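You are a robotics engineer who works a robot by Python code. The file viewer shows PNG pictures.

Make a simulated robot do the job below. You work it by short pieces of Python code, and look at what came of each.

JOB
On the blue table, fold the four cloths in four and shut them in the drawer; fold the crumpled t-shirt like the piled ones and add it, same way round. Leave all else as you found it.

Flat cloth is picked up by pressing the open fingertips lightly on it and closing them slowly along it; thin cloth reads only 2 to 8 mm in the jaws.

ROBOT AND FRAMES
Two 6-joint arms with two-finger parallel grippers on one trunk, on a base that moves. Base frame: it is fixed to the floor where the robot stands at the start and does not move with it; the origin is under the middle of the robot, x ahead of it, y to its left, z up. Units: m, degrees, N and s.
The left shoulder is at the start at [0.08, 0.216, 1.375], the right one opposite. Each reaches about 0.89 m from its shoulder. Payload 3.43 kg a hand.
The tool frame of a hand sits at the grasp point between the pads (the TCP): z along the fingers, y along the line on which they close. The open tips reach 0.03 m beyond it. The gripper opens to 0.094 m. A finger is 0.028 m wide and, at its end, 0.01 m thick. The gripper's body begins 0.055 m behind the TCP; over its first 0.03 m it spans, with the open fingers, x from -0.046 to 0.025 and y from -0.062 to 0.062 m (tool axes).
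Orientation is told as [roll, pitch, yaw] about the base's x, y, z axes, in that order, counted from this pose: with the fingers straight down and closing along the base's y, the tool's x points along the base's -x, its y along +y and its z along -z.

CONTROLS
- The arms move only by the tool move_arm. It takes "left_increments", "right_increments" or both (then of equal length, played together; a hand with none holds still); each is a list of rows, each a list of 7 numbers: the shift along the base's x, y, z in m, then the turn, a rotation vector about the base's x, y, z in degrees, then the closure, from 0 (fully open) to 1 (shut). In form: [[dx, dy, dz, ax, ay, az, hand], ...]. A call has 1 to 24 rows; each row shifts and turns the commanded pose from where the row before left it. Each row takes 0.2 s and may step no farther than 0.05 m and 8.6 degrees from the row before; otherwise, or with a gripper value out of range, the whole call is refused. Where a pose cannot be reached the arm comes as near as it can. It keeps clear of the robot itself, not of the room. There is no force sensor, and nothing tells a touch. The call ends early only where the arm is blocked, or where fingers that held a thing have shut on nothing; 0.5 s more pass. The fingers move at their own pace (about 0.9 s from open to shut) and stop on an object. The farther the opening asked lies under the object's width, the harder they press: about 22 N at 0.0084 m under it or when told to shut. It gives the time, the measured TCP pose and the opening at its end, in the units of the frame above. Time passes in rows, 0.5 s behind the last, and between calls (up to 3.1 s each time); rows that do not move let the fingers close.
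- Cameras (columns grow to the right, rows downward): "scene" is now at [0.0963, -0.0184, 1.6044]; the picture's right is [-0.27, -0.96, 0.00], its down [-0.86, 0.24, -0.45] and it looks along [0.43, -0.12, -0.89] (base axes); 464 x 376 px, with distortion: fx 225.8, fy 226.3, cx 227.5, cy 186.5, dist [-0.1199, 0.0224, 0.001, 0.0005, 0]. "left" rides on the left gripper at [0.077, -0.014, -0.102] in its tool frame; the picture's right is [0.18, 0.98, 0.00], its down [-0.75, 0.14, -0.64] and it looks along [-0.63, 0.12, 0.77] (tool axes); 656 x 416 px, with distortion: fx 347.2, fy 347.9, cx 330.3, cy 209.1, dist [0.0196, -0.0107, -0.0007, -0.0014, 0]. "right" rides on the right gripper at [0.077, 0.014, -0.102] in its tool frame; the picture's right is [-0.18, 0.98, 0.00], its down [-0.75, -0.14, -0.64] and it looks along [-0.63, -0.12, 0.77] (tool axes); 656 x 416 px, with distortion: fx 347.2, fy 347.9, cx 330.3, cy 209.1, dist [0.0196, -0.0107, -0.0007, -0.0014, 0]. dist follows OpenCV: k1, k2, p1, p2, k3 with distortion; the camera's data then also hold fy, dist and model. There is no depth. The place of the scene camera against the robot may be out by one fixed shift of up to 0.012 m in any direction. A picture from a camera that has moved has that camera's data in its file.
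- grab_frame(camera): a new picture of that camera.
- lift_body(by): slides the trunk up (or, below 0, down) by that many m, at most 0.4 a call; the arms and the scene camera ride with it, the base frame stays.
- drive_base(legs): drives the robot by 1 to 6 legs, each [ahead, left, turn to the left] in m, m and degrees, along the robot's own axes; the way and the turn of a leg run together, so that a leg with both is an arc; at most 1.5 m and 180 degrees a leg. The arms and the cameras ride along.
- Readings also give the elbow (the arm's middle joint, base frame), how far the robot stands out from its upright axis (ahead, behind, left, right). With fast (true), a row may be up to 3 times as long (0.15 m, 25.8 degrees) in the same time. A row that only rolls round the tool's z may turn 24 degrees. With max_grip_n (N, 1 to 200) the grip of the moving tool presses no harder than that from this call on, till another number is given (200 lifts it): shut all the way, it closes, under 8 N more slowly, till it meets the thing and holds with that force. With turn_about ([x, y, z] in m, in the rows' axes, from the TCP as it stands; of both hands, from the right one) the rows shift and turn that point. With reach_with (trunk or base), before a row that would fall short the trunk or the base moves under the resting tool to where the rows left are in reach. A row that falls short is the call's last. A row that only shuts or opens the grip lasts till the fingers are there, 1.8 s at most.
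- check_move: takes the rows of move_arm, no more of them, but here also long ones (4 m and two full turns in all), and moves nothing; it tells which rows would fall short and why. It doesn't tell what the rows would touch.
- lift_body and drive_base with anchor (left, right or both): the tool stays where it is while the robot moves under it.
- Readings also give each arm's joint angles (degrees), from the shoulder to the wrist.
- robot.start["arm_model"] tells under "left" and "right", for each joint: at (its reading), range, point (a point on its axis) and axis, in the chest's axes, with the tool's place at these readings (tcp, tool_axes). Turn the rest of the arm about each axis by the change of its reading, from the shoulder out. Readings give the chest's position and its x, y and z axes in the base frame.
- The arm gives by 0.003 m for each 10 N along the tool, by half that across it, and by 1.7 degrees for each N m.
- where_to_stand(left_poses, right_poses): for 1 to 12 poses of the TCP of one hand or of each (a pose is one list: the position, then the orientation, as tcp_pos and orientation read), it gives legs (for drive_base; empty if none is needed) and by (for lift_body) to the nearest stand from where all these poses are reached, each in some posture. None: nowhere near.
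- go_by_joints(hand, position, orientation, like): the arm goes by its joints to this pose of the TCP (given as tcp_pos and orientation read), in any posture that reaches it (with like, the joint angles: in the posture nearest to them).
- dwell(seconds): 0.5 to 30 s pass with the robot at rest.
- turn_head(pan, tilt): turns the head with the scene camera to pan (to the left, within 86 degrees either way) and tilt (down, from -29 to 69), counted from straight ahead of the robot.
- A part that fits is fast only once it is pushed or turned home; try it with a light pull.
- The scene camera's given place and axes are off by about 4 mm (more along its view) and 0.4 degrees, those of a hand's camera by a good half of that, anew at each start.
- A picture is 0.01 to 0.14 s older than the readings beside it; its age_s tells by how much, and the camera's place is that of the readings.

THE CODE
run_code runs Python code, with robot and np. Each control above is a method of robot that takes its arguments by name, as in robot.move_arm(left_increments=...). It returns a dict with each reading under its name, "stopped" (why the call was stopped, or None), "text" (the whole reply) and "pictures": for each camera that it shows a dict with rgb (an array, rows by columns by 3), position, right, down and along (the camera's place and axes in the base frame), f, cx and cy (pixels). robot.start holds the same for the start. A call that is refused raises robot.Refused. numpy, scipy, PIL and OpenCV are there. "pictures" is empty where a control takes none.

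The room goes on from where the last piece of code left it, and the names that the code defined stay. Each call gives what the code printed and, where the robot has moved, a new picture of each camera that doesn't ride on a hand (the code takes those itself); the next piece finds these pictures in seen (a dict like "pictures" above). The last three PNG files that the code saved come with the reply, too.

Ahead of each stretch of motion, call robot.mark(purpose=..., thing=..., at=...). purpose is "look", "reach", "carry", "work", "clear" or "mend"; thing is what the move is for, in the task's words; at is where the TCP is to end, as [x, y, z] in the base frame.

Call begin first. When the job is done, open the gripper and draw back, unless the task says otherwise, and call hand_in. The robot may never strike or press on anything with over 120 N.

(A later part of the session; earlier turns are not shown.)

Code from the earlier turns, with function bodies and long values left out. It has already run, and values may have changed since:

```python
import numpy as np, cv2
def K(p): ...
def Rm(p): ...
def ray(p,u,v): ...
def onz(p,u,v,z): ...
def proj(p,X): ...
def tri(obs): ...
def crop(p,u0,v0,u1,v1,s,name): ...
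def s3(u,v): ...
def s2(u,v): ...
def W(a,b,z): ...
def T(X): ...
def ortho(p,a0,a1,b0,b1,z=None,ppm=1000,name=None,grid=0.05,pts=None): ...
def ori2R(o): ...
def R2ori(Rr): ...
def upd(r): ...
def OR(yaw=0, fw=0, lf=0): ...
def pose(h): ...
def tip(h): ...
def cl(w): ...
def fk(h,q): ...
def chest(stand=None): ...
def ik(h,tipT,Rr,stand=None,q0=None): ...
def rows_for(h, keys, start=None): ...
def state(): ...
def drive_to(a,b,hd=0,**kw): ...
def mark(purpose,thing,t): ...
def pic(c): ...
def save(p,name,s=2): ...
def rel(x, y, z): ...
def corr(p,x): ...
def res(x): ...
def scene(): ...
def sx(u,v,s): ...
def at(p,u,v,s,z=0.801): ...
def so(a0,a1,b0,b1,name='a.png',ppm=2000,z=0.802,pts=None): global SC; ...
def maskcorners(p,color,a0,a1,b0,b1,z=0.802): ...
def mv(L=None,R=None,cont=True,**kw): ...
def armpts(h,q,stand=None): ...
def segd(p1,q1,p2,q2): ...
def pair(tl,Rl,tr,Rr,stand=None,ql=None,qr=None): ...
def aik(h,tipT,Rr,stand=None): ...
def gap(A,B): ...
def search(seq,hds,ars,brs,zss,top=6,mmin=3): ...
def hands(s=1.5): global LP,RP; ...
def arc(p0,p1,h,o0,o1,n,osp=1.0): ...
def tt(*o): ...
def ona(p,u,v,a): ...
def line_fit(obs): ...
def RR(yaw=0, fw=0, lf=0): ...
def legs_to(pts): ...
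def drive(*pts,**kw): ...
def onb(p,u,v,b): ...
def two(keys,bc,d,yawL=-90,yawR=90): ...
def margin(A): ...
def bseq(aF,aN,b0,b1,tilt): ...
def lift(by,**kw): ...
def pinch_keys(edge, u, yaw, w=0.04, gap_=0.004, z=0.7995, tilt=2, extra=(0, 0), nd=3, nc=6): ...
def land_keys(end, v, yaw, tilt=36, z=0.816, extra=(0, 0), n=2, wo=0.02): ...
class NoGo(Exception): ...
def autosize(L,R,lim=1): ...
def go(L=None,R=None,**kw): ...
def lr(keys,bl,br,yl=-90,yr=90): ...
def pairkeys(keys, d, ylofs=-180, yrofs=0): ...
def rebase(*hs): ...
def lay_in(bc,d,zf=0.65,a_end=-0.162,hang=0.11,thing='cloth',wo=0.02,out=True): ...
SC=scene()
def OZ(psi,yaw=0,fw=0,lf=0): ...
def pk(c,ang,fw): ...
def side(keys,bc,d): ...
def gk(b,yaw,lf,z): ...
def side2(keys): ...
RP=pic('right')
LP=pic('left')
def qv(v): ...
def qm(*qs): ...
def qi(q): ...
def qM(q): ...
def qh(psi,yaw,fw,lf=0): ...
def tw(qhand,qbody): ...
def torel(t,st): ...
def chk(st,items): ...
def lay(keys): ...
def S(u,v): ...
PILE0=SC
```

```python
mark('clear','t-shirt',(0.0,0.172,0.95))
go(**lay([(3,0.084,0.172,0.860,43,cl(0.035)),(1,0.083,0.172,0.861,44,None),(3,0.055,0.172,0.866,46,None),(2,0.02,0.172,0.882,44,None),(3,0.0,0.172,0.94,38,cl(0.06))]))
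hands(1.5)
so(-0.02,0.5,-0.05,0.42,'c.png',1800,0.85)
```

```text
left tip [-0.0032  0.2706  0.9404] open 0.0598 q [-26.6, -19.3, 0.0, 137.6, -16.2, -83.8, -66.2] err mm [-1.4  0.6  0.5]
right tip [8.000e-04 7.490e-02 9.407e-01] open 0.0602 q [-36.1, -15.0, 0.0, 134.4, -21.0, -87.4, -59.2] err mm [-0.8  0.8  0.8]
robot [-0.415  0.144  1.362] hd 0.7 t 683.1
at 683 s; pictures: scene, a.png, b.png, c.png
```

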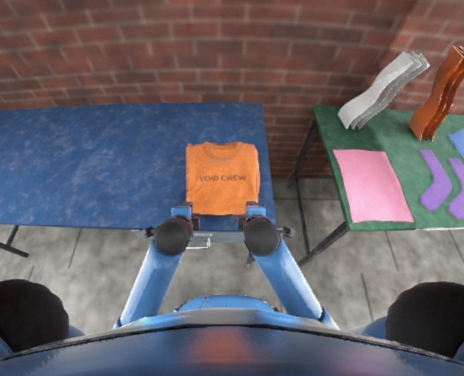

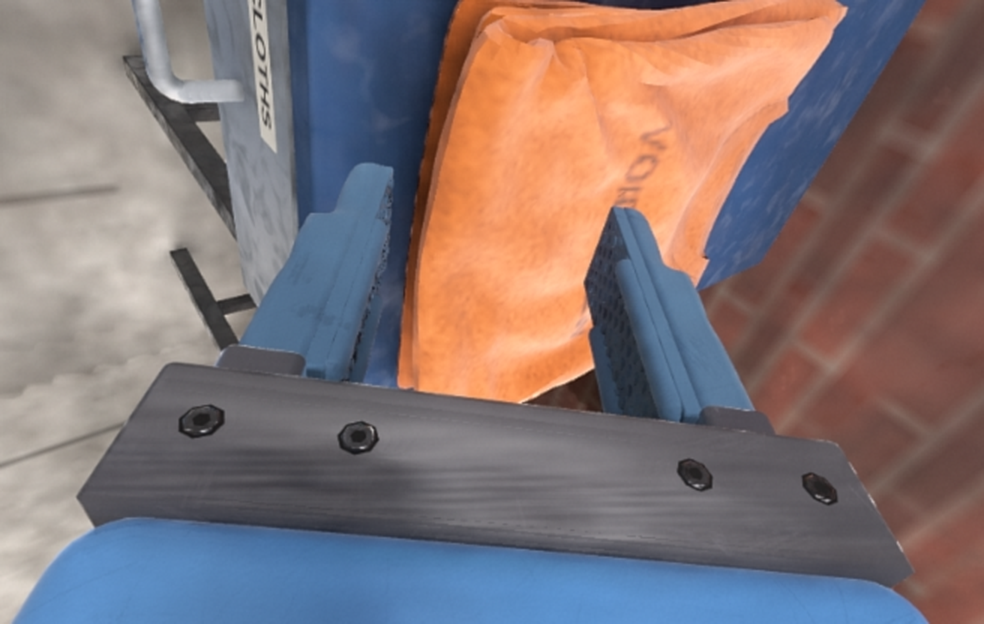

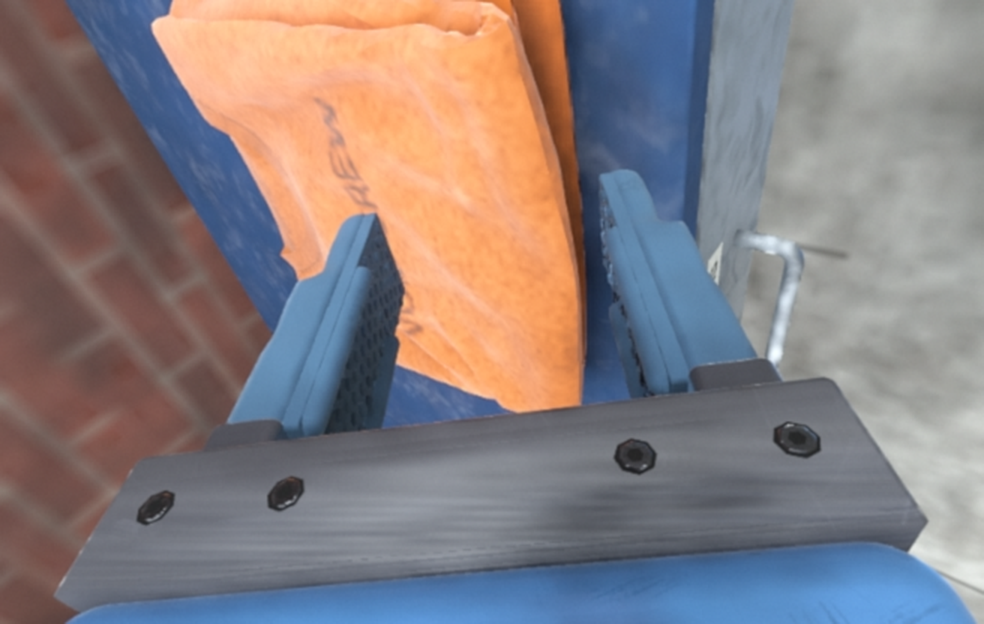

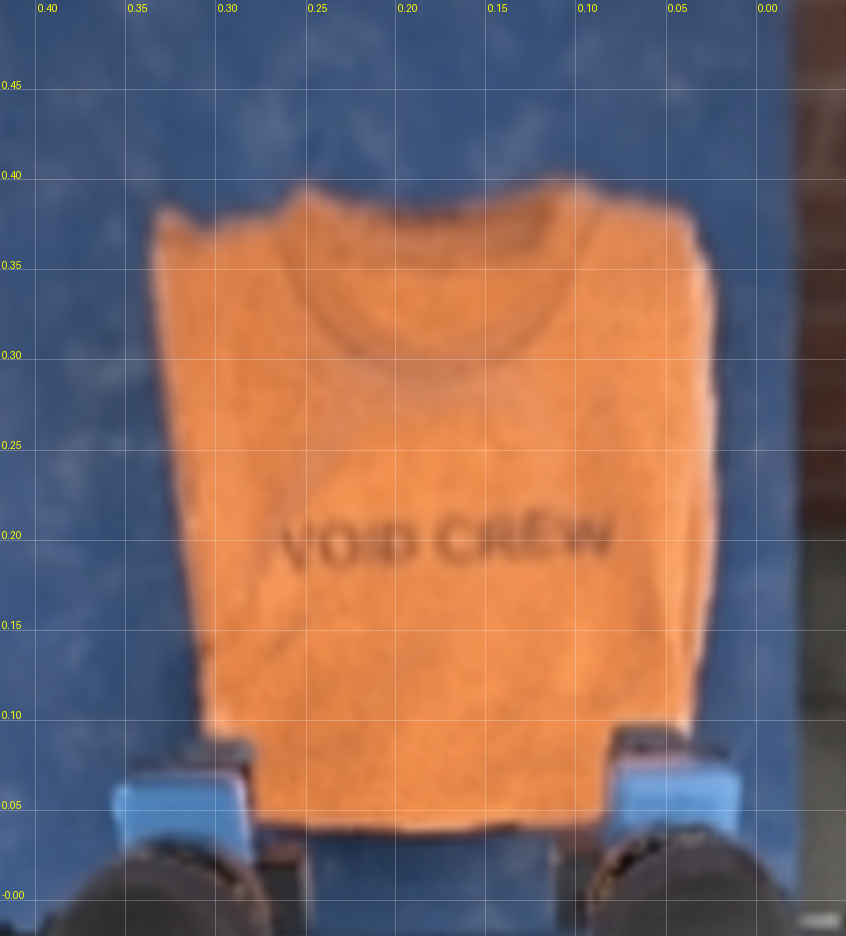

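```python
mark('clear','t-shirt',(-0.02,0.42,0.95))
go(L=[(4,(-0.01,0.41,0.95),OR(-90,38,0),0.0)],R=[(4,(-0.01,-0.065,0.95),OR(90,38,0),0.0)])
hands(1.5)
so(-0.05,0.47,-0.05,0.42,'c.png',1800,0.85)
```

```text
left tip [-0.0112  0.411   0.9502] open 0.0941 q [14.7, -22.9, 0.0, 141.8, 9.6, -82.0, -103.4] err mm [-1.2  1.   0.2]
right tip [-0.0114 -0.0643  0.9507] open 0.0941 q [-0.9, -25.2, 0.0, 143.4, -0.8, -80.2, -88.5] err mm [-1.4  0.5  0.7]
robot [-0.416  0.144  1.362] hd 0.7 t 684.4
at 684 s; pictures: scene, a.png, b.png, c.png
```

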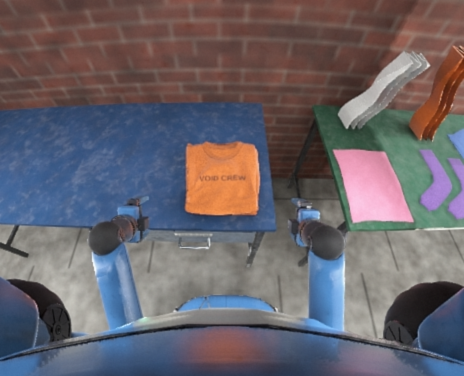

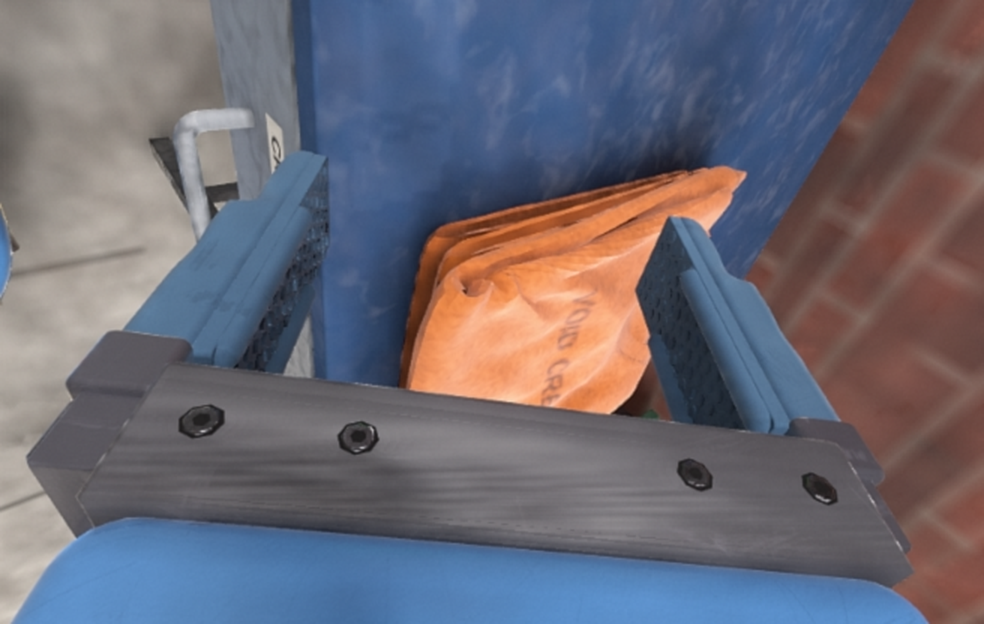

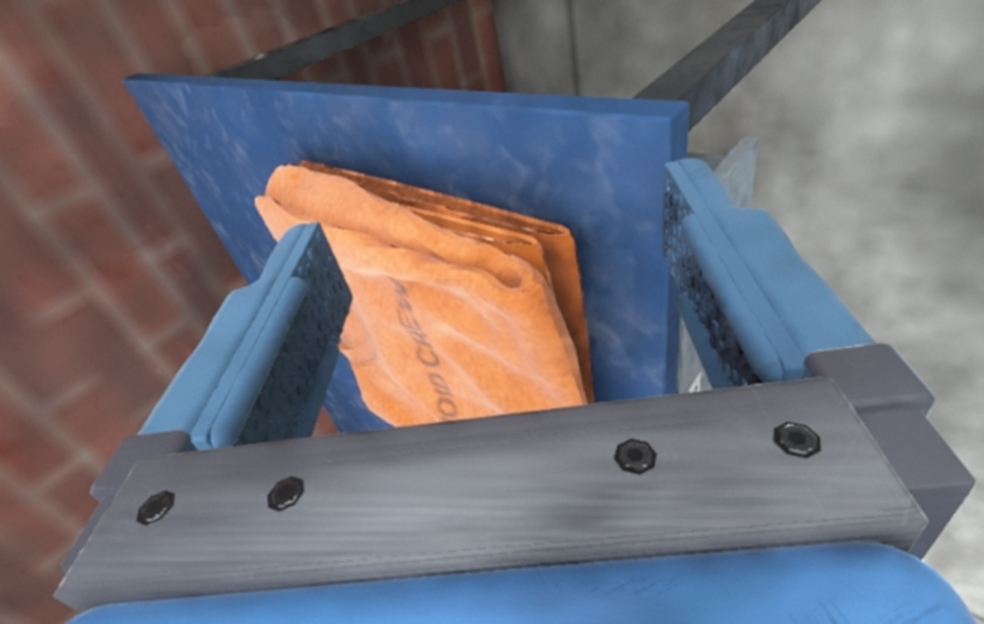

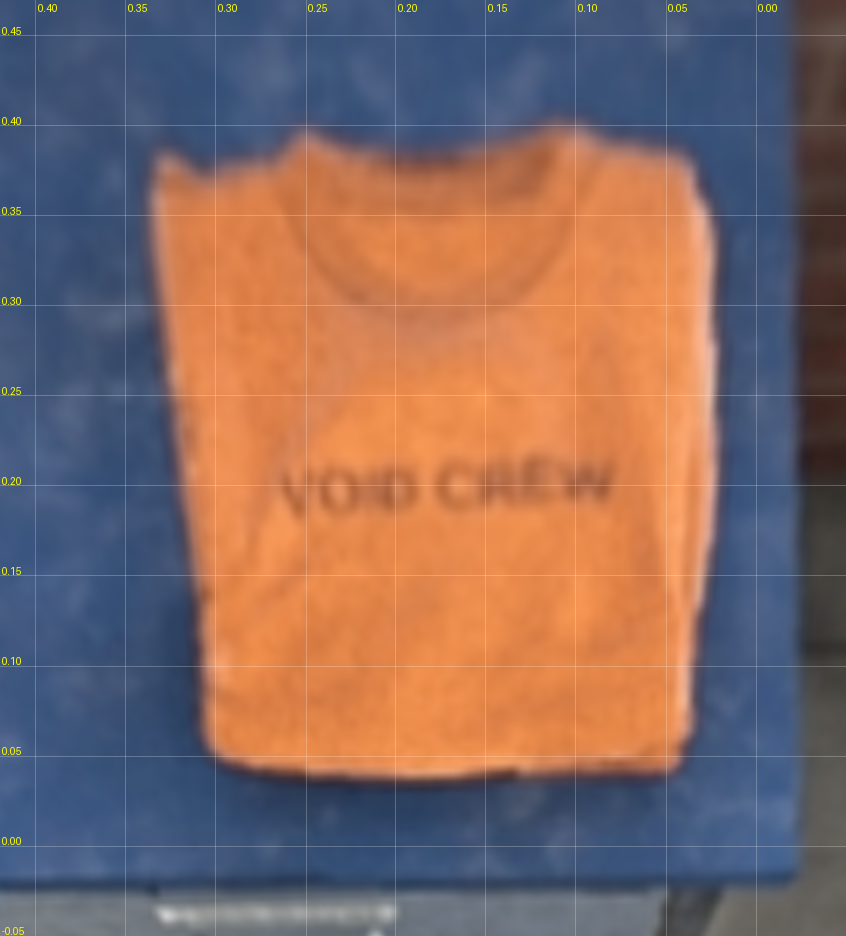

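```python
p=SC
tt((LP,746,173,1.5),(p,)+tuple(np.array(proj(p,W(0.385,0.33,0.85))).ravel()[:2])+(1,)) if 'proj' in globals() else None
crop(LP,250,90,520,290,4,'a.png'); crop(RP,150,90,420,290,4,'b.png')
crop(p,140,125,290,265,6,'c.png')
print('print V',end=' '); tt((LP,583,298,1.5),(p,200,178.6,1))
print('print W',end=' '); tt((RP,398,286,1.5),(p,245,177.7,1))
print('handle',end=' '); tt((LP,183,128,1.5),(p,180.5,246.5,1))
```

```text
[0.3768 0.3271 0.8573] [array([ 1. , -0.4]), array([0.2, 0.2])]
print V [0.1801 0.2562 0.8667] [array([ 1.3, -0.3]), array([0.2, 0.4])]
print W [0.1878 0.0824 0.8683] [array([-0.8, -0.2]), array([-0.1,  0.2])]
handle [-0.0373  0.3363  0.6954] [array([1.2, 0.2]), array([-0. ,  0.2])]
at 684 s; pictures: a.png, b.png, c.png
```

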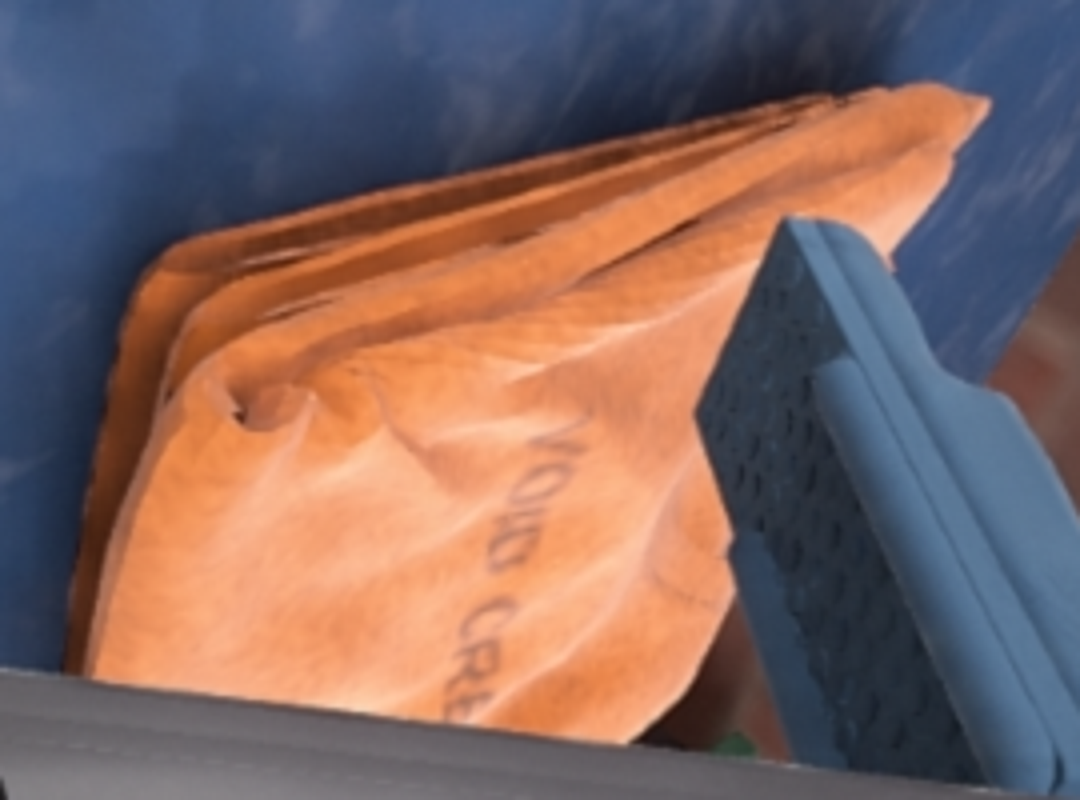

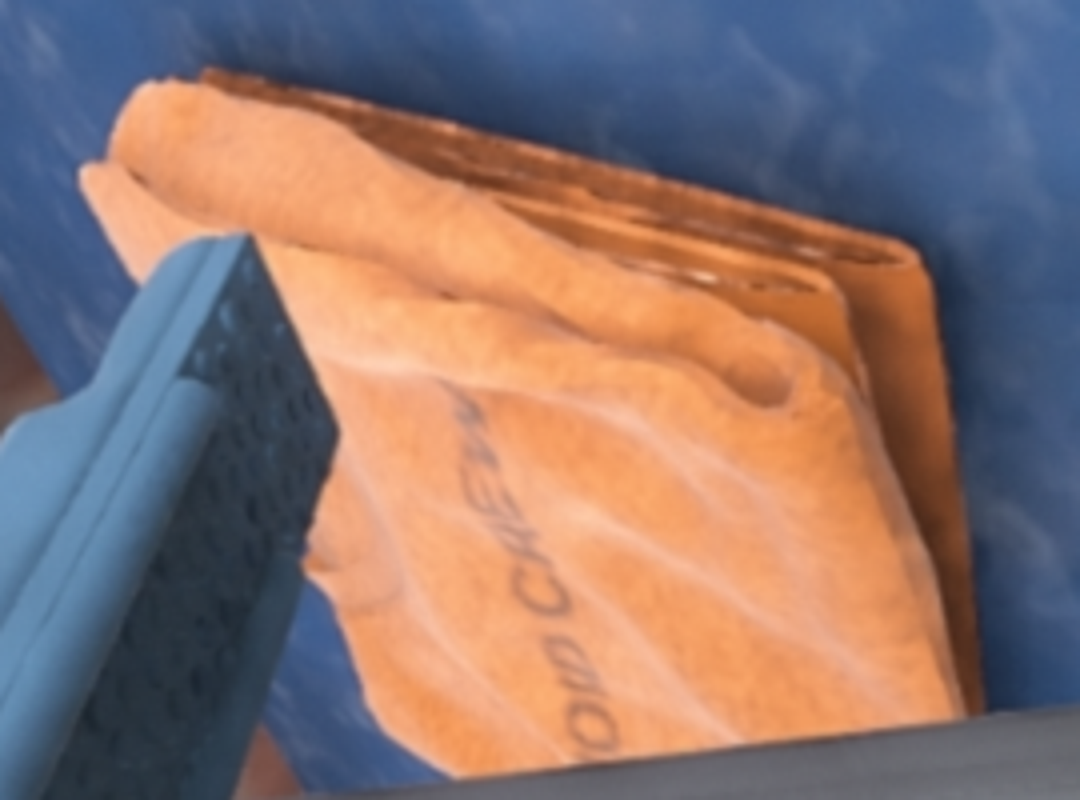

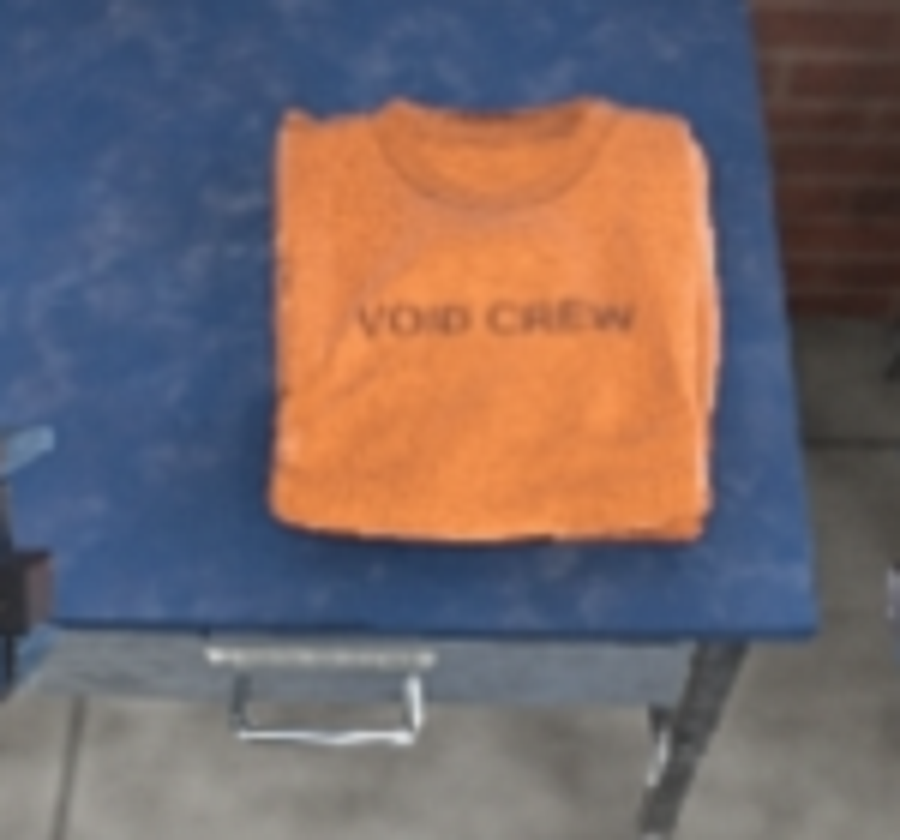

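Request:
hand_in()

```text
Handed in.
```

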